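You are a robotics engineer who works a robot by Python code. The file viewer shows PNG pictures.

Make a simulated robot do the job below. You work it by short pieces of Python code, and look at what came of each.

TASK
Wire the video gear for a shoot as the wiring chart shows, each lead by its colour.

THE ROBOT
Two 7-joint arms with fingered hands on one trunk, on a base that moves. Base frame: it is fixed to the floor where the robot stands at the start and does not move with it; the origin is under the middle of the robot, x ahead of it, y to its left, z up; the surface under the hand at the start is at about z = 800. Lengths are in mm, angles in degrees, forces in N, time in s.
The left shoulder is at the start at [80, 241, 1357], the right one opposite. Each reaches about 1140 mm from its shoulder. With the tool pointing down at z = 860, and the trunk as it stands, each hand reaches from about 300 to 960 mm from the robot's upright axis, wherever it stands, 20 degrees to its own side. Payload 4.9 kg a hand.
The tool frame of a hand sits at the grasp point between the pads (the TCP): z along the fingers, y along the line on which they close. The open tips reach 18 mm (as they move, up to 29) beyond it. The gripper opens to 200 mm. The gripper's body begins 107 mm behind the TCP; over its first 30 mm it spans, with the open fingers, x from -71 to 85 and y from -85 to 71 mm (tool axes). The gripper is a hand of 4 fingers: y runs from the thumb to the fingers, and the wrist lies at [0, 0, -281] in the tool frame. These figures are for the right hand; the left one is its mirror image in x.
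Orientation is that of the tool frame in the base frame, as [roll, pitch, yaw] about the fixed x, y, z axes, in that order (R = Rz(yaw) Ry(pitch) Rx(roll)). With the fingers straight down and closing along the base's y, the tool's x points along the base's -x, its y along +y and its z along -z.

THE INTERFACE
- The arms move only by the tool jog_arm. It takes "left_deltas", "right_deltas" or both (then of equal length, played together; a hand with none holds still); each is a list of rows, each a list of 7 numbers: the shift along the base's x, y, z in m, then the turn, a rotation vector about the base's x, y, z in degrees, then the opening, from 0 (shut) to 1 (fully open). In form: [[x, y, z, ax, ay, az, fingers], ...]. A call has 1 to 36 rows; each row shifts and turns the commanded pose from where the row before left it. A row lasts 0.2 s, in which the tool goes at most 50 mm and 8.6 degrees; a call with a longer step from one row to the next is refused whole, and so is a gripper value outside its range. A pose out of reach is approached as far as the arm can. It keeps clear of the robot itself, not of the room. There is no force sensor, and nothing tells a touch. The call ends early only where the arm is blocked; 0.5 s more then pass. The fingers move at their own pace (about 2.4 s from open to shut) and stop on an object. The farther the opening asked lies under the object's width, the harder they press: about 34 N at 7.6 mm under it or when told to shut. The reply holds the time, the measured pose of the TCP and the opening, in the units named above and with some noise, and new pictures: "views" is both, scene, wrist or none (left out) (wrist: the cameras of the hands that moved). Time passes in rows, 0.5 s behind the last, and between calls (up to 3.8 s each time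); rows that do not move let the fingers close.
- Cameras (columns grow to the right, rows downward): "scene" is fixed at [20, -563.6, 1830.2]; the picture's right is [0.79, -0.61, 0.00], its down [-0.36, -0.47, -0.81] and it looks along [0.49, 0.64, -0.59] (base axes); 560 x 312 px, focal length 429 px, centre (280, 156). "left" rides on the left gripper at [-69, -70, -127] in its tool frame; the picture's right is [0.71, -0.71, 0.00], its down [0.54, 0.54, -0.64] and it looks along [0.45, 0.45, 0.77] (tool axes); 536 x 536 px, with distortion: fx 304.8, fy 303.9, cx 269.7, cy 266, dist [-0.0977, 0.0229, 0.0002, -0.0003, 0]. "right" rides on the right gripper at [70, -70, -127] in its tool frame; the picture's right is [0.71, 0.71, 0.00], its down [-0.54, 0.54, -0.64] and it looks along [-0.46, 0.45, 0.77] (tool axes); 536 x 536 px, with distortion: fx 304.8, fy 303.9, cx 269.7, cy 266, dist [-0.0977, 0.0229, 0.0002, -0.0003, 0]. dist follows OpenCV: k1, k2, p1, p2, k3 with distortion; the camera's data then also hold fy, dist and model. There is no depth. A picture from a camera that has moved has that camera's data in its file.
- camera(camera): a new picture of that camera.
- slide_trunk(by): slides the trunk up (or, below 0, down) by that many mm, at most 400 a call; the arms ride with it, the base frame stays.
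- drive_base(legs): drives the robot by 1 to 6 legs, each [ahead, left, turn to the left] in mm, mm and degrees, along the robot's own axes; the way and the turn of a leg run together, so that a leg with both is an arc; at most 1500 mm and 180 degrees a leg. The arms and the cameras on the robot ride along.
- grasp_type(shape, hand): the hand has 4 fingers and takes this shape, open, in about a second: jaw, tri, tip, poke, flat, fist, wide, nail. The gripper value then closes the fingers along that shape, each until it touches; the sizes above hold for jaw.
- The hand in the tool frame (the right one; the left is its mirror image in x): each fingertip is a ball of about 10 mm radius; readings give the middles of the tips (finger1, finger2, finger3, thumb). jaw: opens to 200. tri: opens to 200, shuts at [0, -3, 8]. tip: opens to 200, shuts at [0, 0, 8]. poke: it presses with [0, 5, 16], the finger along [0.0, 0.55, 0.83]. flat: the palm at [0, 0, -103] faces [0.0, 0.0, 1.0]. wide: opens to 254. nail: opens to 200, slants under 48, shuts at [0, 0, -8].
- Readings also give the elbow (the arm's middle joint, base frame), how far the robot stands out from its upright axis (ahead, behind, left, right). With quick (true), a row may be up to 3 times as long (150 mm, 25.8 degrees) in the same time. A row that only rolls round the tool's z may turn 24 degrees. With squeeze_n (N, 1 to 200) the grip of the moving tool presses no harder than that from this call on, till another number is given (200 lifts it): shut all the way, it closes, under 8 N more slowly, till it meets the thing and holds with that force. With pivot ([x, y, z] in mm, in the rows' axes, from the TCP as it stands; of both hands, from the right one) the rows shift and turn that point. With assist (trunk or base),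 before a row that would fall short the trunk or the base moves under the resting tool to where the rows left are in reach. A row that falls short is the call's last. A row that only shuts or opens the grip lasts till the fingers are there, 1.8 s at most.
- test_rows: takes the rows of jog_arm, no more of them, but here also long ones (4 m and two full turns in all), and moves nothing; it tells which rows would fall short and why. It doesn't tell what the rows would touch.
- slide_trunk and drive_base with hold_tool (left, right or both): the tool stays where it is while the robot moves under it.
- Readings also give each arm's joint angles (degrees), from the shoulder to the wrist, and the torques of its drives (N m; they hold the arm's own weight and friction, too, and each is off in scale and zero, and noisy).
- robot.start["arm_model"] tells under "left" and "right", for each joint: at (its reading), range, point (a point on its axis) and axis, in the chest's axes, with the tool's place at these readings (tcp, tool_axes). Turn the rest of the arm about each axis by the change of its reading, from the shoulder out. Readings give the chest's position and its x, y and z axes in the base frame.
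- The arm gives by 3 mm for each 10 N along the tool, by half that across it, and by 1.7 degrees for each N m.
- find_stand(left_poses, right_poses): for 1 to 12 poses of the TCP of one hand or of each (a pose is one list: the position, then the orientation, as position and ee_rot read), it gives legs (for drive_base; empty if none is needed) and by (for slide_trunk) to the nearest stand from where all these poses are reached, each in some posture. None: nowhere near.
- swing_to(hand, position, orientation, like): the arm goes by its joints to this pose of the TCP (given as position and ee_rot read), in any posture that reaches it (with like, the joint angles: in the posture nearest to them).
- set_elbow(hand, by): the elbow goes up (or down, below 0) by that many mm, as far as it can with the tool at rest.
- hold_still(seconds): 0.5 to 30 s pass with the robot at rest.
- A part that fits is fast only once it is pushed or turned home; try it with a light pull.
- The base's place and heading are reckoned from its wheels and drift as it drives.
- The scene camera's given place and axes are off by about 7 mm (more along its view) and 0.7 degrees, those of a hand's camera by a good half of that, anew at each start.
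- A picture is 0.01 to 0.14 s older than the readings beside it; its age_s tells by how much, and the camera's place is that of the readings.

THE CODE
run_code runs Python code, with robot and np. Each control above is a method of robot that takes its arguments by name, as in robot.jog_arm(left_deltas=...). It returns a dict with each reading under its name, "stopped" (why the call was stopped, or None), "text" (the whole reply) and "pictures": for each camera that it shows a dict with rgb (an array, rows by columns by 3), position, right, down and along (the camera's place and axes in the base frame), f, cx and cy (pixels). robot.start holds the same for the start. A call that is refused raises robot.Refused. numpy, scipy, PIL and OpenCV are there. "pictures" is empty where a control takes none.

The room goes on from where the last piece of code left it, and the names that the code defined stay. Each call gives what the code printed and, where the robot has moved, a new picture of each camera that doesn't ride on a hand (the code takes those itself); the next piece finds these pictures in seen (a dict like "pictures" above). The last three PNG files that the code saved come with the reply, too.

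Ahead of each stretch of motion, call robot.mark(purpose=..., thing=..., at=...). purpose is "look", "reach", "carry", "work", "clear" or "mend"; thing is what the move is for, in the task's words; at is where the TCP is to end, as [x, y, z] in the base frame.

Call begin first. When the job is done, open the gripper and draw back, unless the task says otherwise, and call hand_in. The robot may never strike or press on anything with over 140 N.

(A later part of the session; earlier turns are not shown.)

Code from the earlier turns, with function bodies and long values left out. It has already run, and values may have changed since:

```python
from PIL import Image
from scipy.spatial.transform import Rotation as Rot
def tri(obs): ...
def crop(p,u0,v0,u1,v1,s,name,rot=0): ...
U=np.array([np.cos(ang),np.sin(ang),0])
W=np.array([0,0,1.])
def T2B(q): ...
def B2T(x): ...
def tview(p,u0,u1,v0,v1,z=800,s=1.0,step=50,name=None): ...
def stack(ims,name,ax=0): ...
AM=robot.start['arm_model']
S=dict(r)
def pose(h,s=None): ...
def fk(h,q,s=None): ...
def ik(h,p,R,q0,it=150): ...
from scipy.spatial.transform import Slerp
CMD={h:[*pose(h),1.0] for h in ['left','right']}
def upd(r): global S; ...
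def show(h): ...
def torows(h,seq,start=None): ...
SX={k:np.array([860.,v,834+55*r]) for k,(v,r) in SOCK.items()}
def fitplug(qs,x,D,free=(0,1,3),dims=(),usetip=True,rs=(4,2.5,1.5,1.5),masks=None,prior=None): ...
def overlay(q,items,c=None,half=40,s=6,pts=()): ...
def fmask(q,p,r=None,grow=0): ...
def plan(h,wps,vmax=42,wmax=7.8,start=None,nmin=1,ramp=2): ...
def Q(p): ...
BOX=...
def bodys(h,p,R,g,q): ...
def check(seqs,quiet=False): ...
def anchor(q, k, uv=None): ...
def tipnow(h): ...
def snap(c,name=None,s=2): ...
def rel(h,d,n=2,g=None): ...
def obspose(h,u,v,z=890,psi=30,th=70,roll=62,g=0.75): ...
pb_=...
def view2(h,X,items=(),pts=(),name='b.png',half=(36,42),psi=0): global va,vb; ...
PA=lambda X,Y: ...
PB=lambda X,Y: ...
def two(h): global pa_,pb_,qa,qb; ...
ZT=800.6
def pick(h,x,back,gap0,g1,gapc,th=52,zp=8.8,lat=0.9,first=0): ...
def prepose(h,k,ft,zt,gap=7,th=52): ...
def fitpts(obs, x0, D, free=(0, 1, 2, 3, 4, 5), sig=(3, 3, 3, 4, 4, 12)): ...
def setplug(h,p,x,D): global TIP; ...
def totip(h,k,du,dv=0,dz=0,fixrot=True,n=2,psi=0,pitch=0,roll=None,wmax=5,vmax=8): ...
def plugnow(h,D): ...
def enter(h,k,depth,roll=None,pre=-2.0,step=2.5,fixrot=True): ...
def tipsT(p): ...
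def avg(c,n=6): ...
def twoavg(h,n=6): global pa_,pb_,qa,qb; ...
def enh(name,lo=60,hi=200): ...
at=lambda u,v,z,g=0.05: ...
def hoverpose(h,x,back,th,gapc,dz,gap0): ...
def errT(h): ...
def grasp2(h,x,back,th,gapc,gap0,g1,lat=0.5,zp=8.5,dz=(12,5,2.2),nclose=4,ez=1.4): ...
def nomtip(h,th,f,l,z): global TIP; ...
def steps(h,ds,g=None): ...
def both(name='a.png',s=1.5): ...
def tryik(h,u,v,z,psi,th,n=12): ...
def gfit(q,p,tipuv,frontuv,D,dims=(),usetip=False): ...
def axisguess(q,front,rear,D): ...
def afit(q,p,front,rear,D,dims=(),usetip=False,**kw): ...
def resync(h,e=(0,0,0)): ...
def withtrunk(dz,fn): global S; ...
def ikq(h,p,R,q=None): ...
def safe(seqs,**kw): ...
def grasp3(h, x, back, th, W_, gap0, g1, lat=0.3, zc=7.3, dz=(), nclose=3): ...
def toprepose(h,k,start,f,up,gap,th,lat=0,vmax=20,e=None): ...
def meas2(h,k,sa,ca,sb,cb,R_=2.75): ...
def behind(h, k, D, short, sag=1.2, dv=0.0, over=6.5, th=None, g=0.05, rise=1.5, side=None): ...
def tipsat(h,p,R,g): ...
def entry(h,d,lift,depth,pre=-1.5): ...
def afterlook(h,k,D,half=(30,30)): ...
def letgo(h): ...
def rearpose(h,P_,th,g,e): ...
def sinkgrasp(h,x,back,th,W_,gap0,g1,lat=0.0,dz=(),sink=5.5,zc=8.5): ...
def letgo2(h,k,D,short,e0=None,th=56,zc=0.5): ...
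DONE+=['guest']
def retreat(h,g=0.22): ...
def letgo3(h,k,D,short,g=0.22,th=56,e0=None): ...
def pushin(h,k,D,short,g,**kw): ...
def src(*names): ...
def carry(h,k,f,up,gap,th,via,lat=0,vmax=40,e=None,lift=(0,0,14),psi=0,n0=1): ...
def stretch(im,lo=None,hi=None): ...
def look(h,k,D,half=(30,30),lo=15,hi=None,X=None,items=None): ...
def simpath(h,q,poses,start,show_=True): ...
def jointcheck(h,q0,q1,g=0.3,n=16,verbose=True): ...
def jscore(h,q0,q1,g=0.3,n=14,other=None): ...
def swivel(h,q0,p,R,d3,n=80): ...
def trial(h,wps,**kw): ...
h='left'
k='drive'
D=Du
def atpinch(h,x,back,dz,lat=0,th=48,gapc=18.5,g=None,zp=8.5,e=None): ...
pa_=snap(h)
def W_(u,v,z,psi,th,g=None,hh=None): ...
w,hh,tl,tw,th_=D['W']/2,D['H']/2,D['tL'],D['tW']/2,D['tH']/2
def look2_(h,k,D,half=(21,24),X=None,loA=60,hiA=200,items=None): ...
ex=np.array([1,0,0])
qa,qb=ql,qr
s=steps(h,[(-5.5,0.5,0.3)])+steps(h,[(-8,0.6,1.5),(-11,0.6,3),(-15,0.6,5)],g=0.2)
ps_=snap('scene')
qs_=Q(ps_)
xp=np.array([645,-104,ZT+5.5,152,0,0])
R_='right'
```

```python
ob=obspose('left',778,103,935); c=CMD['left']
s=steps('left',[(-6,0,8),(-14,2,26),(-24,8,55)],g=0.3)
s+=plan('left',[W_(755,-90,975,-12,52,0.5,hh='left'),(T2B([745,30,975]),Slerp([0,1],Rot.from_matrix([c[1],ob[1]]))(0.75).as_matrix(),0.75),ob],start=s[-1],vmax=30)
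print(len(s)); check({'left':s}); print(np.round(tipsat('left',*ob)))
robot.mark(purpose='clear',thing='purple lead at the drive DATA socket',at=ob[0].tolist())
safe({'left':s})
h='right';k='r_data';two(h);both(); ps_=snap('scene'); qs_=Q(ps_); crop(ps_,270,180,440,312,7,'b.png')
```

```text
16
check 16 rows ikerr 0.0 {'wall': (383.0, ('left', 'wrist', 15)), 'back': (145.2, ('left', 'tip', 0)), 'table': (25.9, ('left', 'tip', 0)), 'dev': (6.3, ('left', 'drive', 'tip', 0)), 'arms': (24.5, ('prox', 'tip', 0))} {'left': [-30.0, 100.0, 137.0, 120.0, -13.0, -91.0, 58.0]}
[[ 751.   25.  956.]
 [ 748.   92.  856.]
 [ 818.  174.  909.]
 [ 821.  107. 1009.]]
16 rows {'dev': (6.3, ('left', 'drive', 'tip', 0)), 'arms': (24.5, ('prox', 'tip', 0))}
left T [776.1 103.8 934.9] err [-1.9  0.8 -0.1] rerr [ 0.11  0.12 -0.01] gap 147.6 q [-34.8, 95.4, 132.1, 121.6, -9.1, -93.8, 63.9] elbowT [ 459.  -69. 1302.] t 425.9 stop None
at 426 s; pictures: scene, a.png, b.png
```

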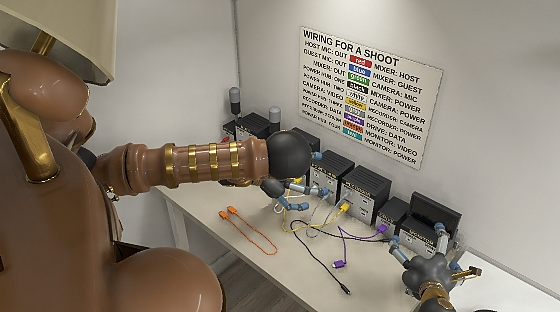

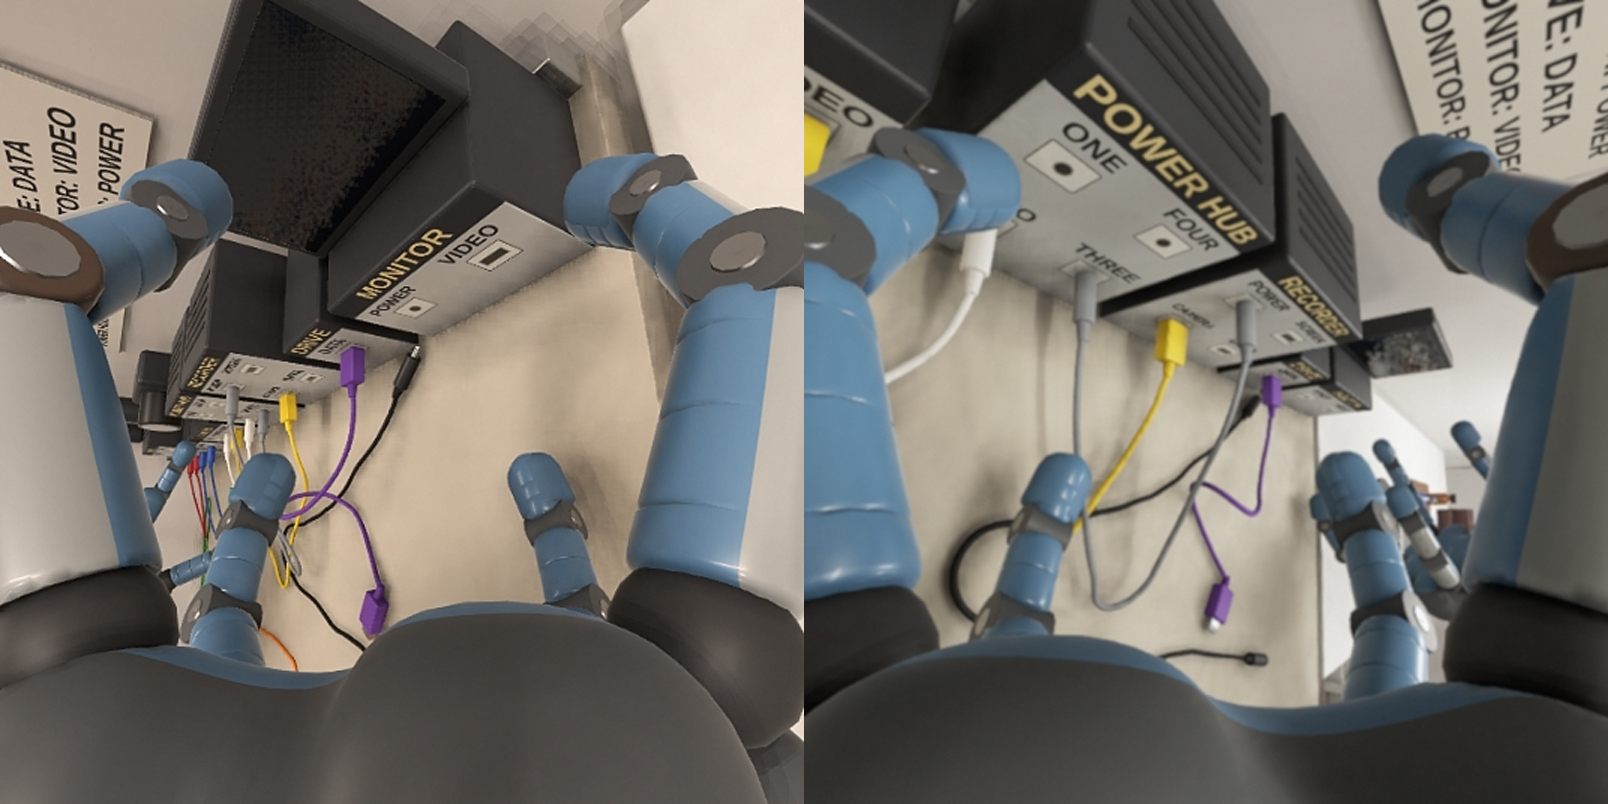

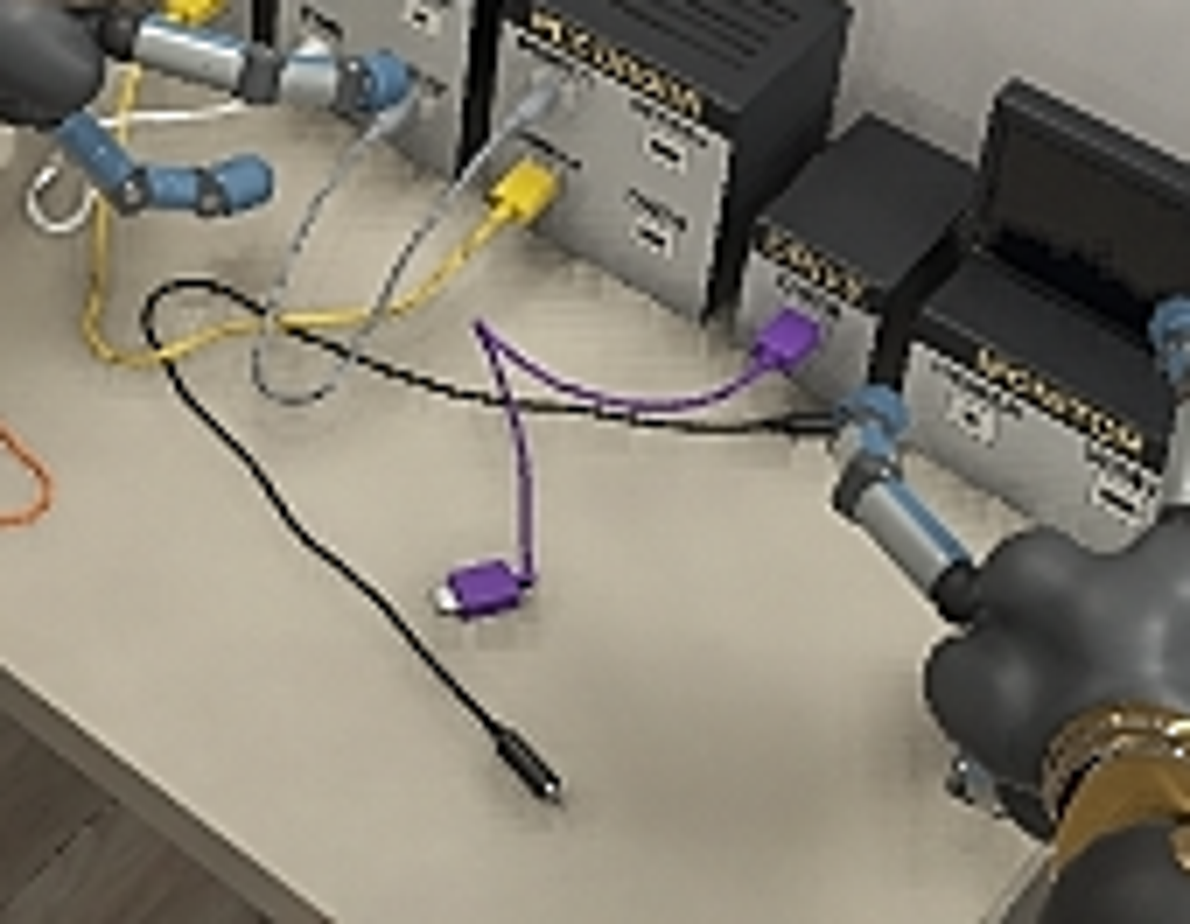

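```python
def curve3(q1,pts1,q2,pts2):
    P2=np.array(pts2,float); t=np.linspace(0,len(P2)-1,200); dense=np.stack([np.interp(t,range(len(P2)),P2[:,i]) for i in(0,1)],1); out=[]
    for a in pts1:
        r_=[tri([(q1,a),(q2,b)]) for b in dense]; er=np.array([np.linalg.norm(e[0])+np.linalg.norm(e[1]) for _,e in r_])
        js=[j for j in range(200) if er[j]<3 and er[j]<=er[max(j-6,0):j+7].min()]
        print(np.round(a),[(round(t[j],1),B2T(r_[j][0]).round().tolist()) for j in js[:4]])
pr=np.array([(381,588),(375,562),(368,540),(350,508),(320,493),(290,500),(280,515),(300,512),(335,480),(352,420)])/1.5
pl=(np.array([(1227,578),(1211,542),(1195,505),(1192,490),(1200,484),(1225,500),(1250,513),(1262,470),(1272,405)])-[804,0])/1.5
curve3(qa,pr,qb,pl)
xp,_,e=fitplug([qa,qb],np.array([645,-103,ZT+5.5,152,0,0]),D,free=(0,1,3),masks=[fmask(qa,pa_),fmask(qb,pb_)],rs=(5,3,1.5)); print(xp.round(1),e)
stack([overlay(qa,[(xp,D)],half=35,s=8),overlay(qb,[(xp,D)],half=35,s=8)],'a.png',1)
```

```text
[254. 392.] [(np.float64(0.0), [677.0, -126.0, 806.0])]
[250. 375.] [(np.float64(0.5), [694.0, -114.0, 804.0])]
[245. 360.] [(np.float64(1.1), [711.0, -101.0, 803.0])]
[233. 339.] [(np.float64(2.0), [737.0, -75.0, 807.0]), (np.float64(2.0), [738.0, -75.0, 806.0]), (np.float64(5.6), [737.0, -112.0, 825.0]), (np.float64(5.6), [737.0, -113.0, 826.0])]
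[213. 329.] [(np.float64(3.8), [751.0, -52.0, 825.0]), (np.float64(4.1), [751.0, -56.0, 827.0]), (np.float64(6.5), [749.0, -101.0, 846.0])]
[193. 333.] [(np.float64(3.1), [746.0, -22.0, 842.0]), (np.float64(4.5), [746.0, -37.0, 848.0]), (np.float64(6.4), [744.0, -73.0, 861.0])]
[187. 343.] [(np.float64(1.8), [733.0, -17.0, 850.0]), (np.float64(6.0), [732.0, -59.0, 864.0])]
[200. 341.] [(np.float64(1.9), [735.0, -34.0, 837.0]), (np.float64(5.7), [735.0, -73.0, 852.0]), (np.float64(6.1), [735.0, -79.0, 854.0])]
[223. 320.] [(np.float64(6.7), [758.0, -117.0, 841.0])]
[235. 280.] [(np.float64(7.6), [802.0, -139.0, 838.0])]
[ 645.9 -106.8  806.1  152.     0.     0. ] 0.5134807915592801
at 426 s; pictures: a.png
```

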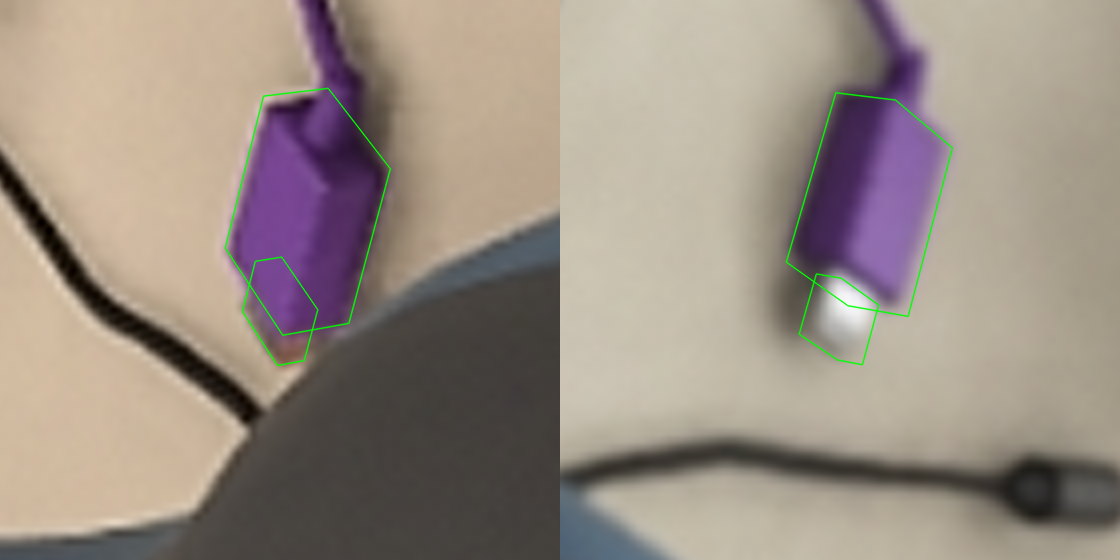

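```python
for hd in (140,152,160):
    x_=xp.copy(); x_[3]=hd; gp=hoverpose(R_,x_,23.8,43,18.5,0,25.5)
    lo_,hi_=np.array(AM[R_]['range']).T
    rg0=AM[R_]['range']; AM[R_]['range']=[list(a) for a in rg0]; AM[R_]['range'][6]=[-250,250]
    q,e=ik(R_,gp[0],gp[1],[8,73,-95,44,-64,100,-171])
    print(hd,[ (a[0].astype(int).tolist(),int(a[1][2])) for a in swivel(R_,q,gp[0],gp[1],1,n=9)[2::3][::-1]+swivel(R_,q,gp[0],gp[1],-1,n=13)[::3]])
    AM[R_]['range']=rg0
```

```text
140 [([13, 59, -64, 53, -90, 107, -156], 1068), ([15, 63, -75, 53, -81, 102, -157], 1091), ([16, 67, -84, 53, -72, 98, -158], 1116), ([16, 73, -97, 53, -60, 92, -160], 1151), ([15, 78, -107, 53, -50, 88, -163], 1179), ([13, 82, -116, 53, -40, 84, -167], 1205), ([11, 86, -125, 53, -31, 81, -171], 1229), ([8, 89, -134, 53, -21, 79, -175], 1250)]
152 [([6, 62, -64, 43, -93, 112, -170], 1093), ([7, 66, -75, 43, -83, 108, -170], 1111), ([8, 69, -85, 43, -74, 104, -171], 1130), ([8, 74, -98, 43, -61, 99, -173], 1158), ([7, 78, -108, 43, -51, 96, -175], 1179), ([5, 81, -118, 43, -41, 93, -178], 1199), ([3, 84, -128, 43, -31, 91, -181], 1217), ([1, 87, -138, 43, -21, 89, -185], 1233)]
160 [([1, 65, -65, 35, -95, 115, -179], 1110), ([2, 67, -75, 35, -85, 111, -179], 1124), ([3, 70, -86, 35, -75, 108, -180], 1139), ([2, 75, -99, 35, -62, 104, -181], 1161), ([2, 78, -110, 35, -52, 101, -183], 1177), ([0, 81, -120, 35, -42, 98, -186], 1192), ([-2, 83, -130, 35, -32, 96, -188], 1206), ([-4, 85, -140, 35, -22, 95, -191], 1218)]
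at 426 s; pictures: none, as the robot has not moved
```

```python
TH_=45
x_=xp.copy(); gp=hoverpose(R_,x_,23.8,TH_,18.5,0,25.5); hv=hoverpose(R_,x_,23.8,TH_,18.5,26,25.5)
wayIn=[W_(745,-285,945,5,42,0.4,hh=R_),W_(705,-215,960,-70,20,0.25,hh=R_),W_(680,-160,945,-140,20,hv[2],hh=R_),W_(668,-122,895,-197,40,hh=R_),hv]
o=simpath(R_,S['right_joint angles'],wayIn+[gp],CMD[R_])
wayOut=[W_(658,-112,858,-204,44,hh=R_),W_(665,-105,895,-160,36,hh=R_),W_(690,-90,910,-95,34,hh=R_),W_(745,-70,895,-35,44,hh=R_),W_(792,-62,864,0,48,hh=R_),W_(809,-62,854,0,48,hh=R_)]
o=simpath(R_,o[-1],wayOut,gp)
sI=plan(R_,wayIn,vmax=40,wmax=8.3); print(len(sI)); check({R_:sI+[gp]+plan(R_,wayOut,start=gp,vmax=30,wmax=8.3)})
print(robot.test_rows(right_deltas=torows(R_,sI[:36]))['text'][:300])
```

```text
[ 776. -309.  907.] 0.0 [  60.   77. -114.  101.   -4.   -8.  -87.] [ 224. -644. 1165.] wall 916
[ 766. -301.  919.] 0.0 [  52.   93. -122.  107.    0.  -17.  -88.] [ 282. -631. 1289.] wall 907
[ 756. -293.  931.] 0.0 [  40.  109. -132.  111.    9.  -24.  -90.] [ 338. -567. 1403.] wall 899
[ 746. -286.  943.] 0.0 [  26.  121. -143.  114.   21.  -28.  -96.] [ 377. -468. 1487.] wall 894
[ 737. -271.  948.] 0.1 [  18.  124. -145.  114.   44.  -34.  -98.] [ 393. -417. 1508.] wall 865
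[ 728. -255.  951.] 0.0 [  14.  124. -142.  110.   66.  -41. -100.] [ 404. -390. 1508.] wall 817
[ 719. -239.  955.] 0.0 [  11.  123. -140.  105.   85.  -48.  -99.] [ 415. -366. 1502.] wall 777
[ 710. -223.  958.] 0.0 [   8.  121. -138.   97.  100.  -56.  -97.] [ 427. -353. 1487.] wall 751
[ 702. -208.  958.] 0.0 [   6.  118. -137.   91.  110.  -63.  -88.] [ 438. -337. 1471.] wall 732
[ 696. -194.  954.] 0.0 [   3.  116. -138.   85.  117.  -68.  -76.] [ 448. -319. 1456.] wall 717
[ 689. -180.  951.] 0.0 [   1.  114. -139.   80.  123.  -72.  -64.] [ 456. -307. 1441.] wall 711
[ 683. -166.  947.] 0.0 [   0.  113. -140.   76.  130.  -74.  -51.] [ 461. -301. 1429.] wall 713
[ 678. -154.  937.] 0.0 [  -1.  109. -141.   68.  137.  -79.  -41.] [ 470. -293. 1401.] wall 721
[ 675. -143.  922.] 0.0 [  -2.  103. -141.   58.  145.  -86.  -32.] [ 480. -285. 1358.] wall 734
[ 671. -132.  908.] 0.0 [  -3.   98. -142.   50.  152.  -91.  -21.] [ 485. -284. 1318.] wall 739
[ 666. -120.  886.] 0.0 [  -1.   93. -141.   44.  159.  -93.  -10.] [ 485. -294. 1280.] wall 728
[ 660. -114.  828.] 0.0 [  -1.   86. -141.   38.  163.  -92.   -7.] [ 480. -295. 1223.] wall 726
end [  -1.   86. -141.   38.  163.  -92.   -7.]
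[ 659. -113.  843.] 0.3 [  -1.   88. -141.   40.  162.  -92.   -7.] [ 482. -296. 1238.] wall 724
[ 660. -110.  870.] 0.0 [  -6.   90. -142.   39.  156.  -97.  -18.] [ 486. -258. 1257.] wall 716
[ 663. -107.  885.] 0.0 [ -10.   93. -143.   41.  149.  -98.  -29.] [ 486. -228. 1279.] wall 701
[ 667. -104.  896.] 0.0 [ -13.   97. -145.   46.  142.  -96.  -40.] [ 484. -205. 1303.] wall 649
[674. -99. 901.] 0.0 [ -16.   99. -145.   50.  134.  -93.  -52.] [ 480. -185. 1320.] wall 605
[681. -95. 905.] 0.0 [ -17.  102. -146.   58.  127.  -88.  -61.] [ 476. -175. 1346.] wall 572
[688. -91. 909.] 0.0 [ -17.  106. -146.   67.  119.  -82.  -69.] [ 470. -174. 1376.] wall 554
[702. -86. 907.] 0.0 [ -18.  108. -147.   75.  110.  -76.  -75.] [ 465. -168. 1394.] wall 540
[718. -80. 902.] 0.0 [ -18.  110. -147.   82.   97.  -71.  -80.] [ 463. -170. 1404.] wall 540
[734. -74. 898.] 0.0 [ -16.  111. -147.   89.   83.  -66.  -83.] [ 463. -182. 1412.] wall 557
[753. -69. 890.] 0.0 [ -13.  111. -147.   95.   66.  -60.  -86.] [ 466. -207. 1412.] wall 592
[777. -65. 874.] 0.0 [  -7.  109. -147.   98.   46.  -53.  -89.] [ 472. -249. 1400.] wall 644
[809. -62. 854.] 0.3 [  -4.  106. -147.   95.   34.  -46.  -93.] [ 477. -277. 1374.] wall 668
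end [  -4.  106. -147.   95.   34.  -46.  -93.]
35
check 64 rows ikerr 0.3 {'wall': (538.2, ('right', 'wrist', 53)), 'back': (104.2, ('right', 'wrist', 38)), 'table': (-4.0, ('right', 'tip', 35)), 'dev': (13.0, ('right', 'screen', 'wrist', 35)), 'arms': (-52.7, ('elbow', 'fore', 57))} {'right': [-4.0, 106.0, -147.0, 95.0, 34.0, -45.0, -93.0]}
every row is in reach
right fingertips at the last pose, as now bent (base frame): [[642.0, 70.0, 891.0], [721.0, 44.0, 806.0], [684.0, -69.0, 807.0], [603.0, -43.0, 891.0]]
at 426 s; pictures: scene
```

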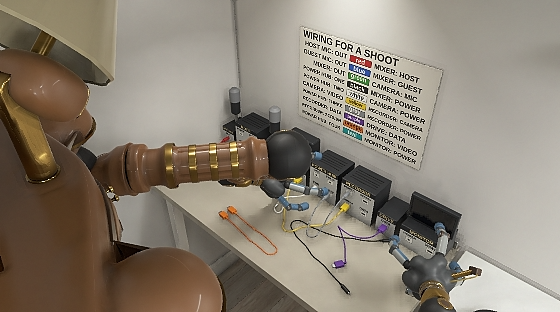

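```python
def evalroute(hh,seq,q=None):
    o='left' if hh=='right' else 'right'; b=bodys(o,CMD[o][0],CMD[o][1],CMD[o][2],np.array(S[o+'_joint angles']))
    q=np.array(S[hh+'_joint angles']) if q is None else np.array(q,float); lo_,hi_=np.array(AM[hh]['range']).T; em=0; ar=999; mg=999; qs=[]
    for p,R,g in seq:
        q,e=ik(hh,p,R,q); em=max(em,e); nm,X,r_=bodys(hh,p,R,g,q); qs.append(q)
        ar=min(ar,(np.linalg.norm(X[:,None]-b[1][None],axis=2)-r_[:,None]-b[2][None]).min()); mg=min(mg,np.minimum(q-lo_,hi_-q).min())
    return round(em,1),round(ar),round(mg),qs
for mids in ([(750,-285,935,-10,70),(715,-230,945,-60,50),(690,-175,945,-120,28),(670,-130,910,-180,34)],
             [(750,-285,930,-20,65),(715,-230,945,-70,42),(690,-175,945,-125,25),(670,-130,910,-180,32)],
             [(750,-285,930,-5,60),(715,-230,945,-60,40),(690,-175,945,-125,25),(670,-130,910,-180,32)],
             [(750,-285,930,-25,75),(715,-230,935,-60,55),(690,-175,935,-115,35),(670,-130,905,-180,36)]):
    wi=[W_(*m,g=g_,hh=R_) for m,g_ in zip(mids,(0.5,0.3,hv[2],hv[2]))]+[hv]
    sI=plan(R_,wi,vmax=40,wmax=8.3); a=evalroute(R_,sI+[gp])
    for tho in (36,44):
        wayOut=[W_(658,-112,858,-204,44,hh=R_),W_(665,-108,890,-160,tho,hh=R_),W_(690,-100,900,-95,tho,hh=R_),W_(745,-75,890,-35,46,hh=R_),W_(792,-62,864,0,48,hh=R_),W_(809,-62,854,0,48,hh=R_)]
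        b=evalroute(R_,plan(R_,wayOut,start=gp,vmax=30,wmax=8.3),a[3][-1])
        print(len(sI),a[:3],a[3][-1].round(),'|',b[:3],b[3][-1].round())
```

```text
34 (np.float64(0.0), 67, 0) [   6.   68.  -81.   38.  104. -107.    8.] | (np.float64(0.3), -14, 0) [   9.   94. -128.   95.   31.  -55. -113.]
34 (np.float64(0.0), 67, 0) [   6.   68.  -81.   38.  104. -107.    8.] | (np.float64(0.3), -41, 0) [  -4.  106. -147.   95.   34.  -46.  -93.]
33 (np.float64(0.3), 84, 0) [   6.   67.  -77.   38.  101. -108.    8.] | (np.float64(0.3), -14, 0) [   9.   94. -128.   95.   31.  -56. -113.]
33 (np.float64(0.3), 84, 0) [   6.   67.  -77.   38.  101. -108.    8.] | (np.float64(0.2), -49, 0) [  -4.  106. -147.   95.   34.  -45.  -93.]
34 (np.float64(0.3), 76, 1) [   6.   67.  -78.   38.  102. -108.    8.] | (np.float64(0.3), -14, 0) [   9.   94. -128.   95.   31.  -56. -113.]
34 (np.float64(0.3), 76, 1) [   6.   67.  -78.   38.  102. -108.    8.] | (np.float64(0.2), -53, 0) [  -4.  106. -147.   95.   34.  -45.  -93.]
33 (np.float64(0.0), 72, 0) [   6.   70.  -87.   38.  110. -105.    7.] | (np.float64(0.3), -14, 2) [   8.   95. -129.   95.   31.  -55. -111.]
33 (np.float64(0.0), 72, 0) [   6.   70.  -87.   38.  110. -105.    7.] | (np.float64(0.2), -50, 0) [  -4.  106. -147.   95.   34.  -45.  -93.]
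at 426 s; pictures: none, as the robot has not moved
```

```python
robot.mark(purpose='reach',thing='purple lead, second plug',at=hv[0].tolist())
r=robot.set_elbow(hand='left',by=-400); upd(r); print(r['stopped']); show('left')
mids=[(750,-285,930,-25,75),(715,-230,935,-60,55),(690,-175,935,-115,35),(670,-130,905,-180,36)]
wi=[W_(*m,g=g_,hh=R_) for m,g_ in zip(mids,(0.5,0.3,hv[2],hv[2]))]+[hv]
sI=plan(R_,wi,vmax=40,wmax=8.3); a=evalroute(R_,sI+[gp]); print(a[:3]); check({R_:sI})
```

```text
None
left T [776.4 103.9 935. ] err [-1.6  0.9  0. ] rerr [0.01 0.17 0.09] gap 147.6 q [-64.7, 30.4, 95.7, 121.6, 28.5, -78.9, 138.0] elbowT [217.  19. 901.] t 429.8 stop None
(np.float64(0.0), 72, 0)
check 33 rows ikerr 0.0 {'wall': (622.5, ('right', 'wrist', 16)), 'back': (105.7, ('right', 'wrist', 30)), 'table': (22.0, ('right', 'tip', 32)), 'dev': (28.2, ('right', 'screen', 'wrist', 32)), 'arms': (72.4, ('tip', 'palm', 23))} {'right': [8.0, 71.0, -87.0, 42.0, 111.0, -106.0, 10.0]}
at 430 s; pictures: scene
```

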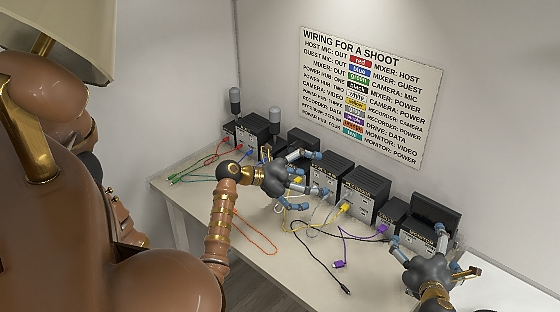

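```python
TH_=44; hv=hoverpose(R_,xp,23.8,TH_,18.5,22,25.5)
wi=[W_(*m,g=g_,hh=R_) for m,g_ in zip(mids,(0.5,0.3,hv[2],hv[2]))]+[hv]
sI=plan(R_,wi,vmax=40,wmax=8.3)
safe({R_:sI})
h='right'; two(h); both()
x_,_,e=fitplug([qa],xp,D,free=(0,1,3),masks=[fmask(qa,pa_)],rs=(6,4,2.5,1.5)); print(x_.round(1),e)
Image.fromarray(overlay(qa,[(x_,D)],half=70,s=6)).save('b.png')
```

```text
33 rows {}
right T [ 659.9 -114.5  850.8] err [ 0.3 -0.4  0.6] rerr [-0.05  0.23 -0.06] gap 45.5 q [8.9, 78.5, -105.4, 45.9, 127.9, -97.5, 7.6] elbowT [ 465. -351. 1191.] t 437.6 stop None
[ 646.3 -108.1  806.1  149.7    0.     0. ] 0.6016469743407395
at 438 s; pictures: scene, a.png, b.png
```

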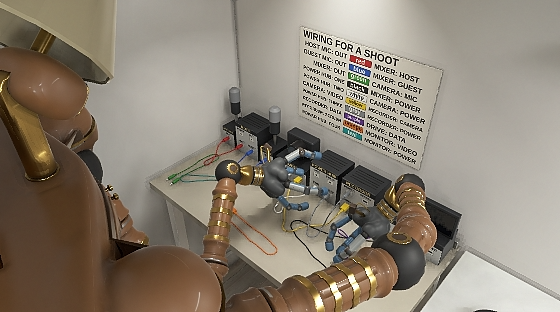

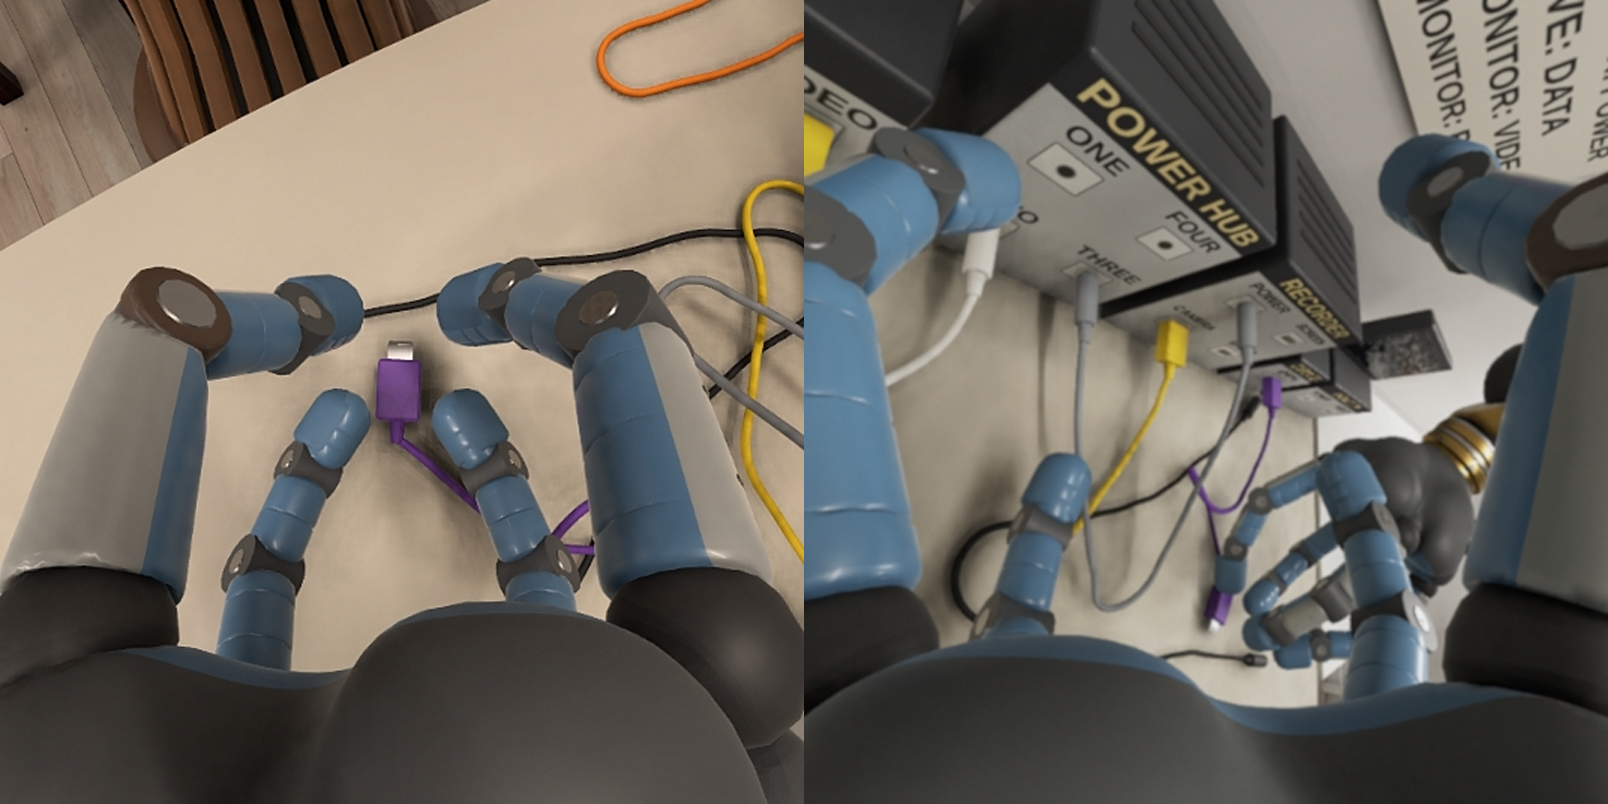

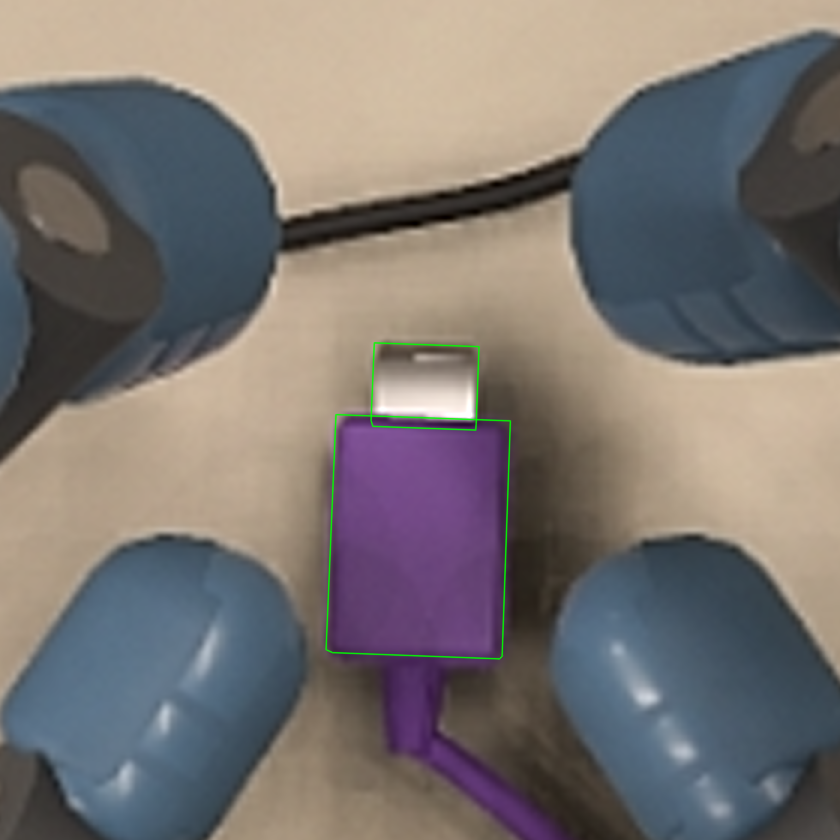

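```python
xp=x_.copy(); xp[3]=150.5
s=grasp2(h,xp,23.8,45,18.5,25.5,0.04,lat=0.5)
safe({h:s},squeeze_n=14)
print(S['right_fingertips']); pa_=snap(h);qa=Q(pa_); print(tipsT(pa_).round(1))
Image.fromarray(overlay(qa,[(xp,D)],half=70,s=6)).save('a.png')
```

```text
7 rows {'table': (-0.9, ('right', 'tip', 2))}
right T [ 660.2 -115.5  830.2] err [0.6 0.4 1. ] rerr [ 0.3   0.06 -0.05] gap 17.2 q [8.3, 76.3, -104.8, 42.7, 127.5, -97.5, 6.4] elbowT [ 462. -347. 1173.] t 439.5 stop None
[[8.6, 2.1, 2.8], [7.3, 17.4, 6.6], [-15.6, -8.1, 6.1], [0.3, -9.9, 4.4]]
[[ 659.4 -106.3  831.5]
 [ 669.1 -100.4  820.6]
 [ 651.4 -129.7  822.1]
 [ 649.7 -117.3  832.2]]
at 440 s; pictures: scene, a.png
```

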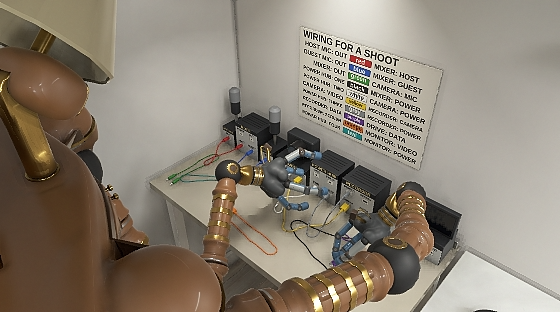

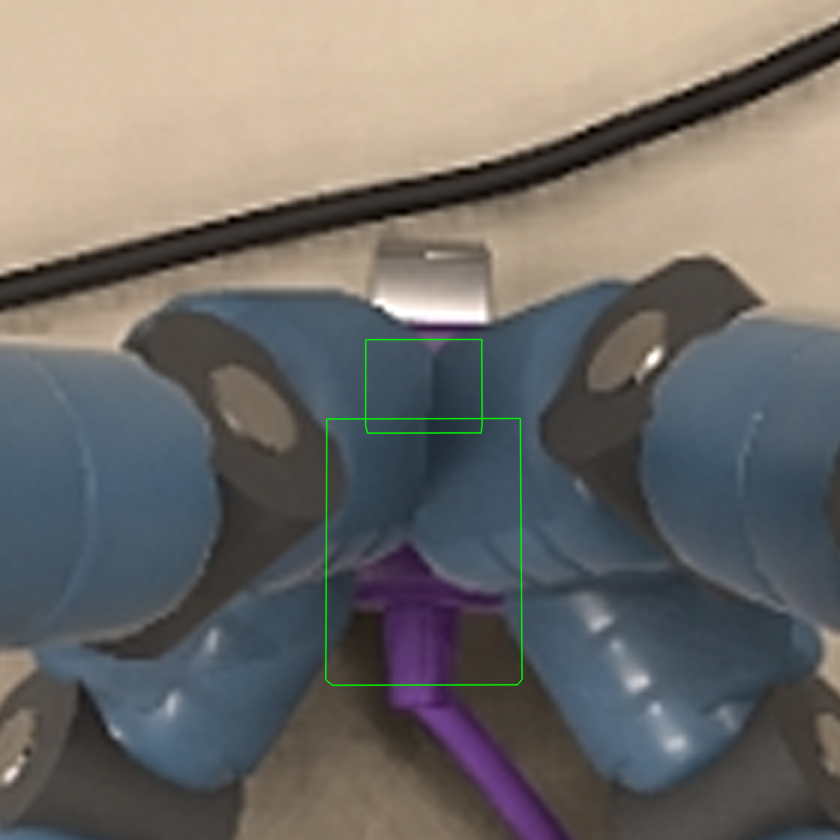

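```python
wayOut=[W_(656,-114,862,-205,44),W_(655,-115,895,-160,36),W_(675,-112,905,-95,35),W_(735,-85,895,-35,44),W_(792,-64,864,0,48),W_(813,-62.4,853.5,0,48)]
s=rel(h,(0,0,7),n=1); s+=plan(h,wayOut,start=s[-1],vmax=30,wmax=8.3)
print(evalroute(h,s)[:3]); check({h:s})
robot.mark(purpose='carry',thing='purple lead to the recorder DATA socket',at=s[-1][0].tolist())
safe({h:s})
print(S['right_fingertips']); two(h); both()
view2(h,T2B(SX[k]+[-13,0,0]),half=(24,26))
```

```text
(np.float64(0.3), 4, 9)
check 29 rows ikerr 0.3 {'wall': (555.1, ('right', 'wrist', 18)), 'back': (108.9, ('right', 'wrist', 3)), 'table': (12.9, ('right', 'tip', 0)), 'dev': (19.3, ('right', 'screen', 'wrist', 0)), 'arms': (4.0, ('pip', 'palm', 18))} {'right': [4.0, 100.0, -136.0, 94.0, 33.0, -50.0, -104.0]}
29 rows {'arms': (4.0, ('pip', 'palm', 18))}
Traceback (most recent call last):
  File "code242", line 5, in <module>
    safe({h:s})
    ~~~~^^^^^^^
  File "code122", line 7, in safe
    if b['arms'][0]<5 or b['wall'][0]<8: raise RuntimeError('clearance')
                                         ^^^^^^^^^^^^^^^^^^^^^^^^^^^^^^^
RuntimeError: clearance
at 440 s; pictures: scene
```

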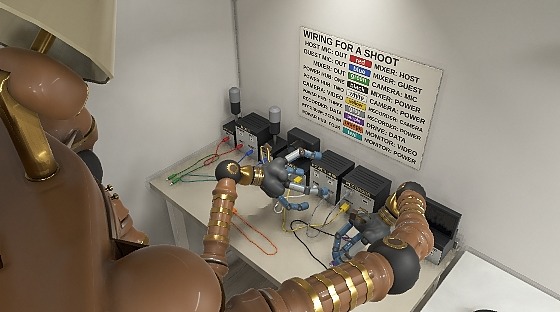

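```python
wayOut=[W_(656,-114,862,-205,44),W_(652,-128,895,-160,36),W_(668,-145,905,-95,35),W_(725,-115,897,-35,44),W_(788,-68,866,0,48),W_(813,-62.4,853.5,0,48)]
s=rel(h,(0,0,7),n=1); s+=plan(h,wayOut,start=s[-1],vmax=30,wmax=8.3)
print(evalroute(h,s)[:3])
robot.mark(purpose='carry',thing='purple lead to the recorder DATA socket',at=s[-1][0].tolist())
safe({h:s})
print(S['right_fingertips']); two(h); both()
view2(h,T2B(SX[k]+[-13,0,0]),half=(24,26))
```

```text
(np.float64(0.3), 23, 9)
29 rows {'arms': (23.0, ('tip', 'base', 28))}
right T [811.4 -62.3 854.7] err [-1.6  0.1  1.2] rerr [-0.01 -0.17  0.09] gap 16.9 q [9.6, 94.9, -127.2, 96.2, 30.8, -55.8, -112.7] elbowT [ 468. -368. 1296.] t 446.5 stop None
[[8.1, 2.1, 3.0], [7.3, 17.4, 6.6], [-14.6, -8.0, 6.0], [0.3, -9.9, 4.4]]
at 447 s; pictures: scene, a.png, b.png
```

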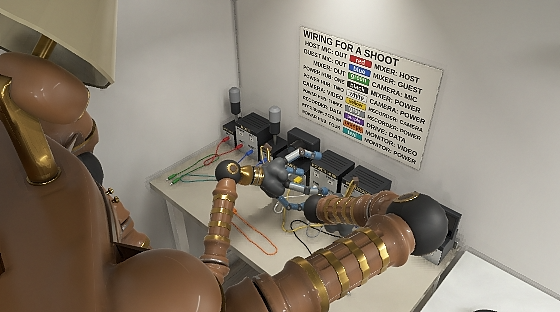

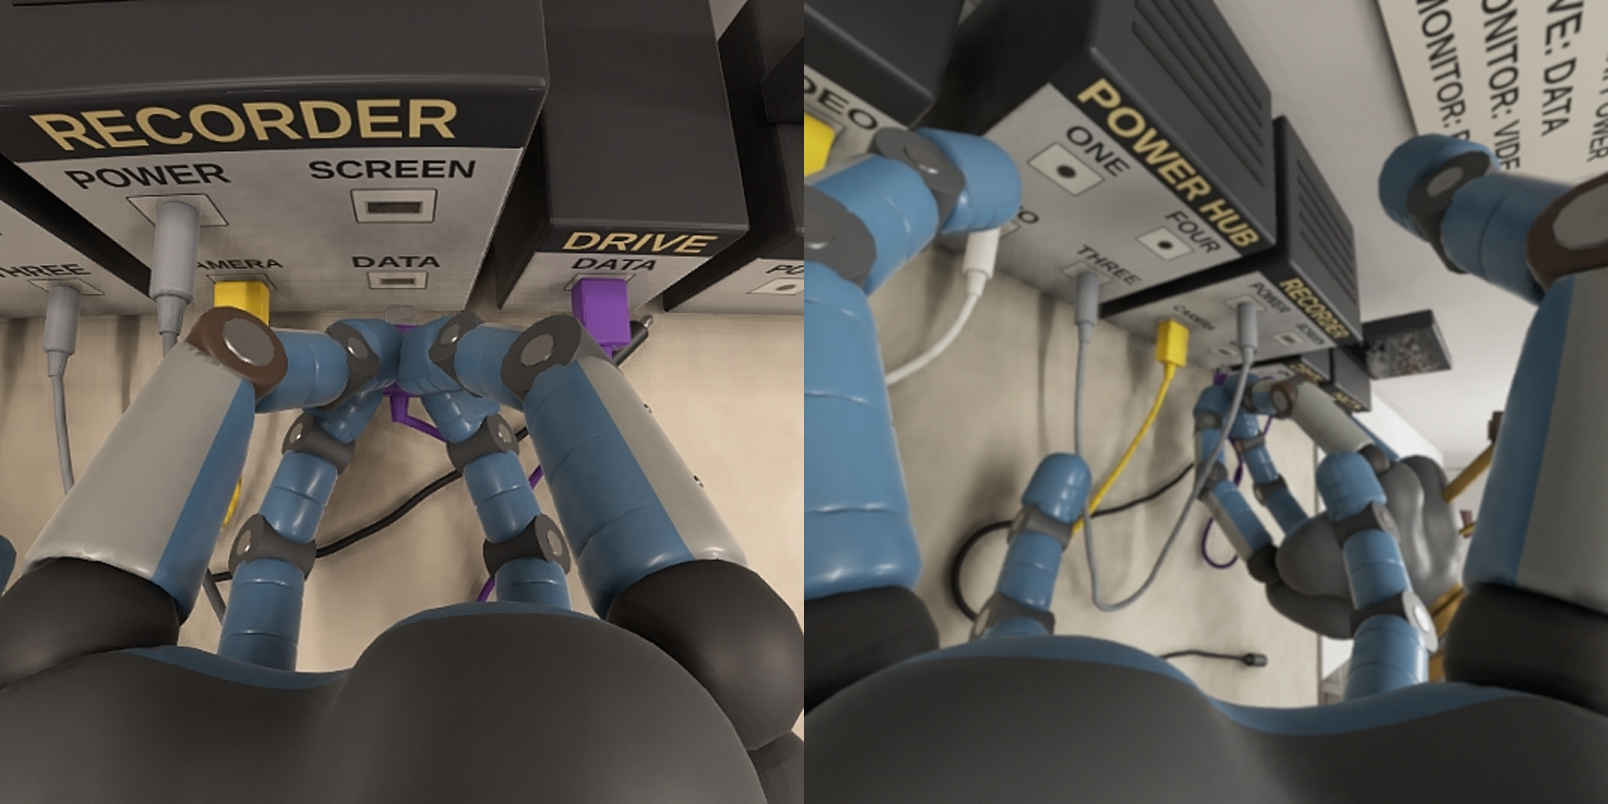

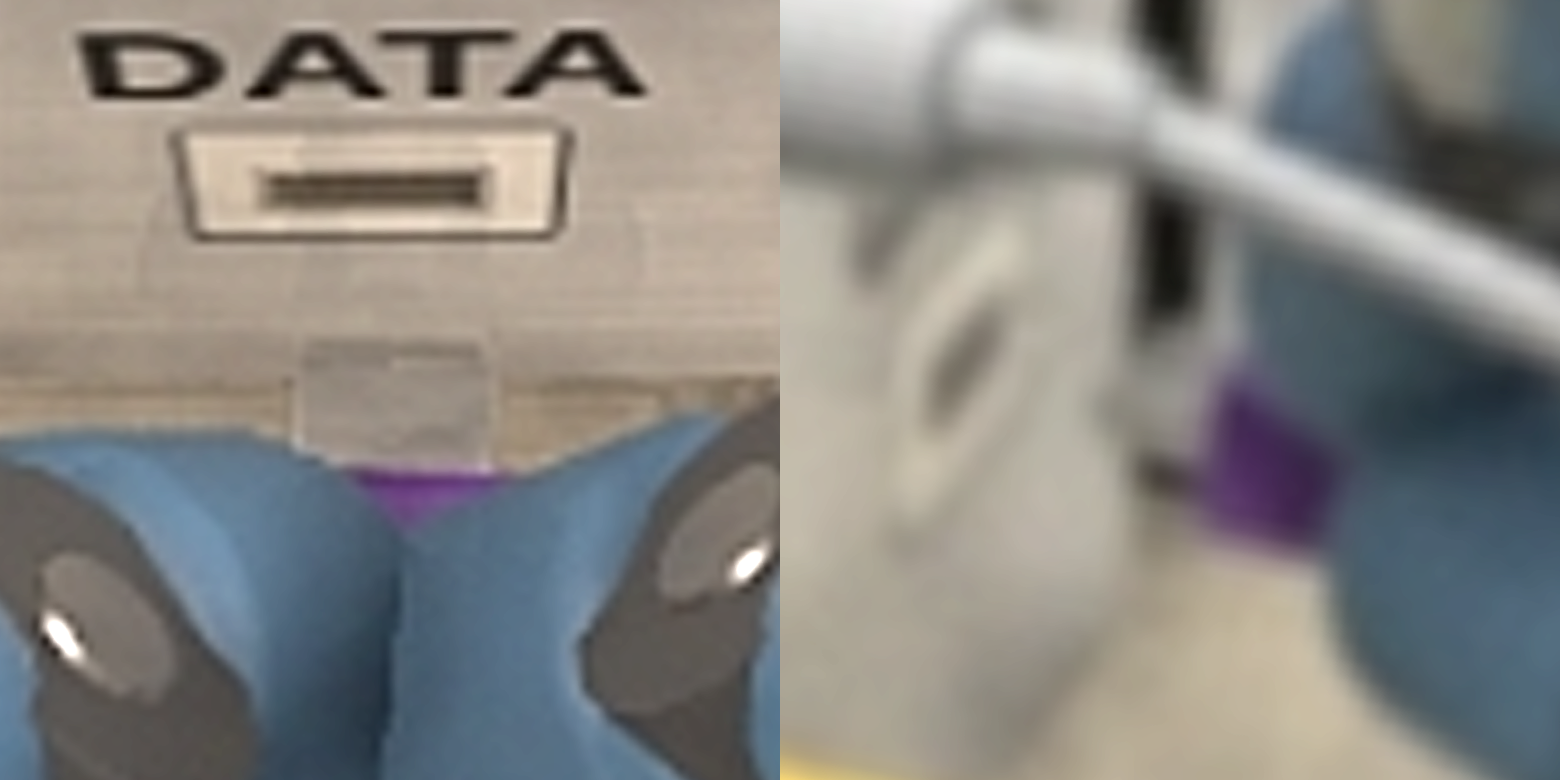

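```python
ql=anchor(qa,k,PA(372,190)); qr=anchor(qb,k,PB(965,368))
obs=[(ql,PA(295,341),(tl,tw,th_)),(ql,PA(495,341),(tl,-tw,th_)),(ql,PA(292,450),(2,tw,th_),ex),(ql,PA(498,450),(2,-tw,th_),ex),(ql,PA(430,472),(0,0,hh),np.array([0,1,0])),
 (ql,np.array([398.7,412])/1.5,(-35,0,0),ex),
 (qr,PB(1200,415),(0,w,hh)),(qr,PB(1195,541),(0,w,-hh)),(qr,PB(1315,560),(-10,w,-hh),ex),
 (qr,PB(1103,395),(tl,tw,th_)),(qr,PB(1160,325),(tl,-tw,th_)),(qr,PB(1160,458),(4,tw,-th_),ex)]
x=fitpts(obs,np.r_[B2T(pa_['tcp'])+[22,0,-14.5],0,0,0],D,sig=(4,4,4,4,5,8)); print(x.round(1)); setplug(h,pa_,x,D); print('tip-socket',(tipnow(h)[:3]-SX[k]).round(1))
qa,qb=ql,qr; view2(h,T2B(SX[k]+[-26,0,0]),half=(34,30),items=[(x,D)])
```

```text
anchor r_data [1.85 0.48] 1.0
anchor r_data [1.   1.28] 1.0
res px [ 0.2  0.1 -0.1  0.4 -0.2  0.4 -0.3 -0.1  0.8 -0.1 -0.3  0.3  0.6  0.  -0.5  0.7 -0.   0.4] sd [0.2 0.1 0.3 0.4 1.5 2. ]
[835.7 -63.7 840.9  -0.8  -0.6   1.2]
tip-socket [-11.3  -1.4   0.5]
at 447 s; pictures: b.png
```

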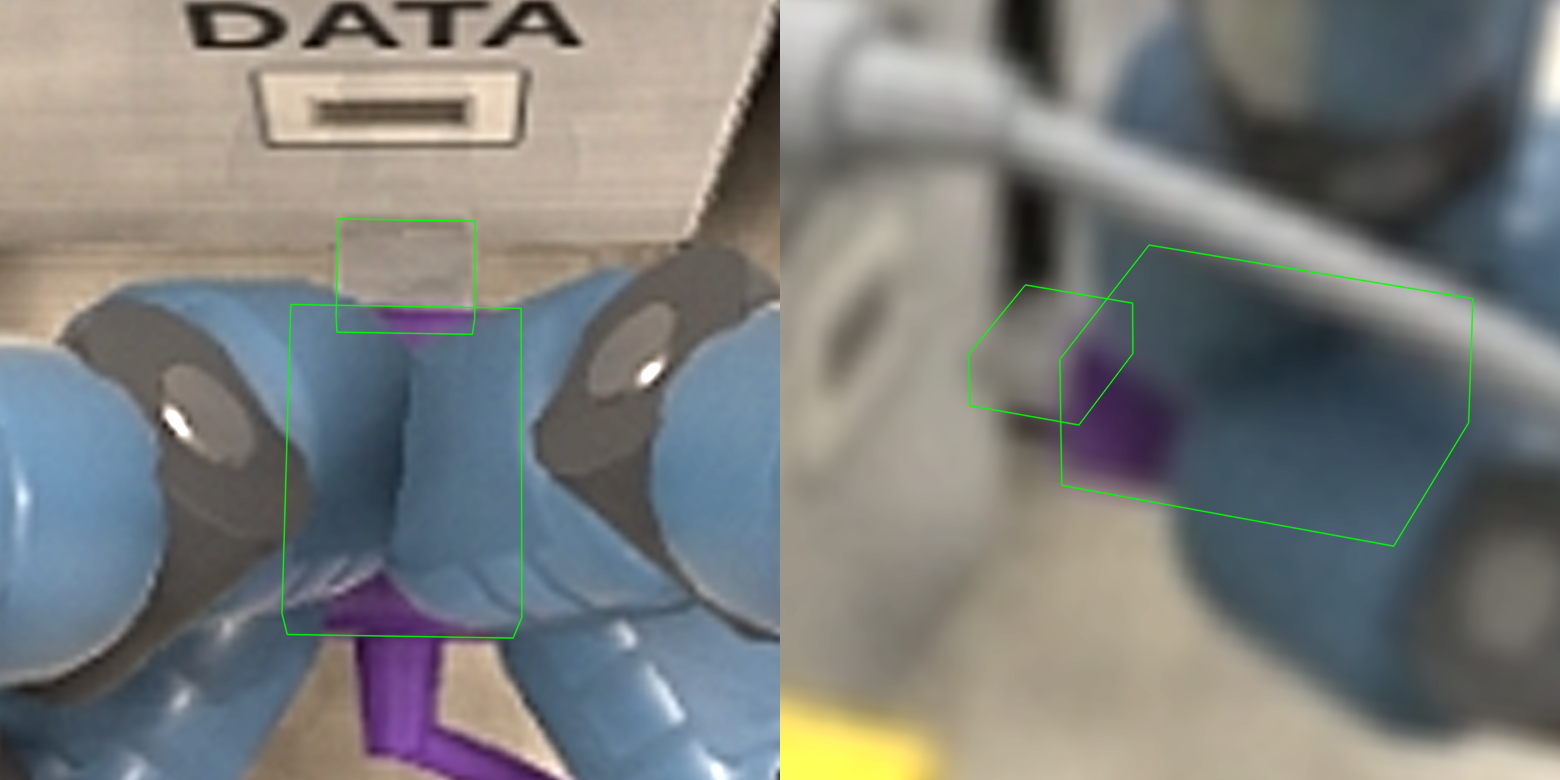

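```python
s=totip(h,k,-3.2,roll=0,n=2)
safe({h:s})
look2_(h,k,D)
```

```text
2 rows {'arms': (19.9, ('tip', 'palm', 1))}
right T [819.5 -61.7 852.4] err [-1.5 -0.5 -0.2] rerr [ 0.05 -0.02 -0.24] gap 16.9 q [8.5, 94.8, -127.7, 94.7, 30.9, -55.8, -113.7] elbowT [ 477. -361. 1294.] t 449.5 stop None
[[8.1, 2.1, 3.0], [7.3, 17.4, 6.6], [-14.6, -8.0, 6.0], [0.3, -9.9, 4.4]] [-3.2 -0.8 -1.5 -0.3 -0.1  0.1]
at 450 s; pictures: scene, a.png, b.png
```

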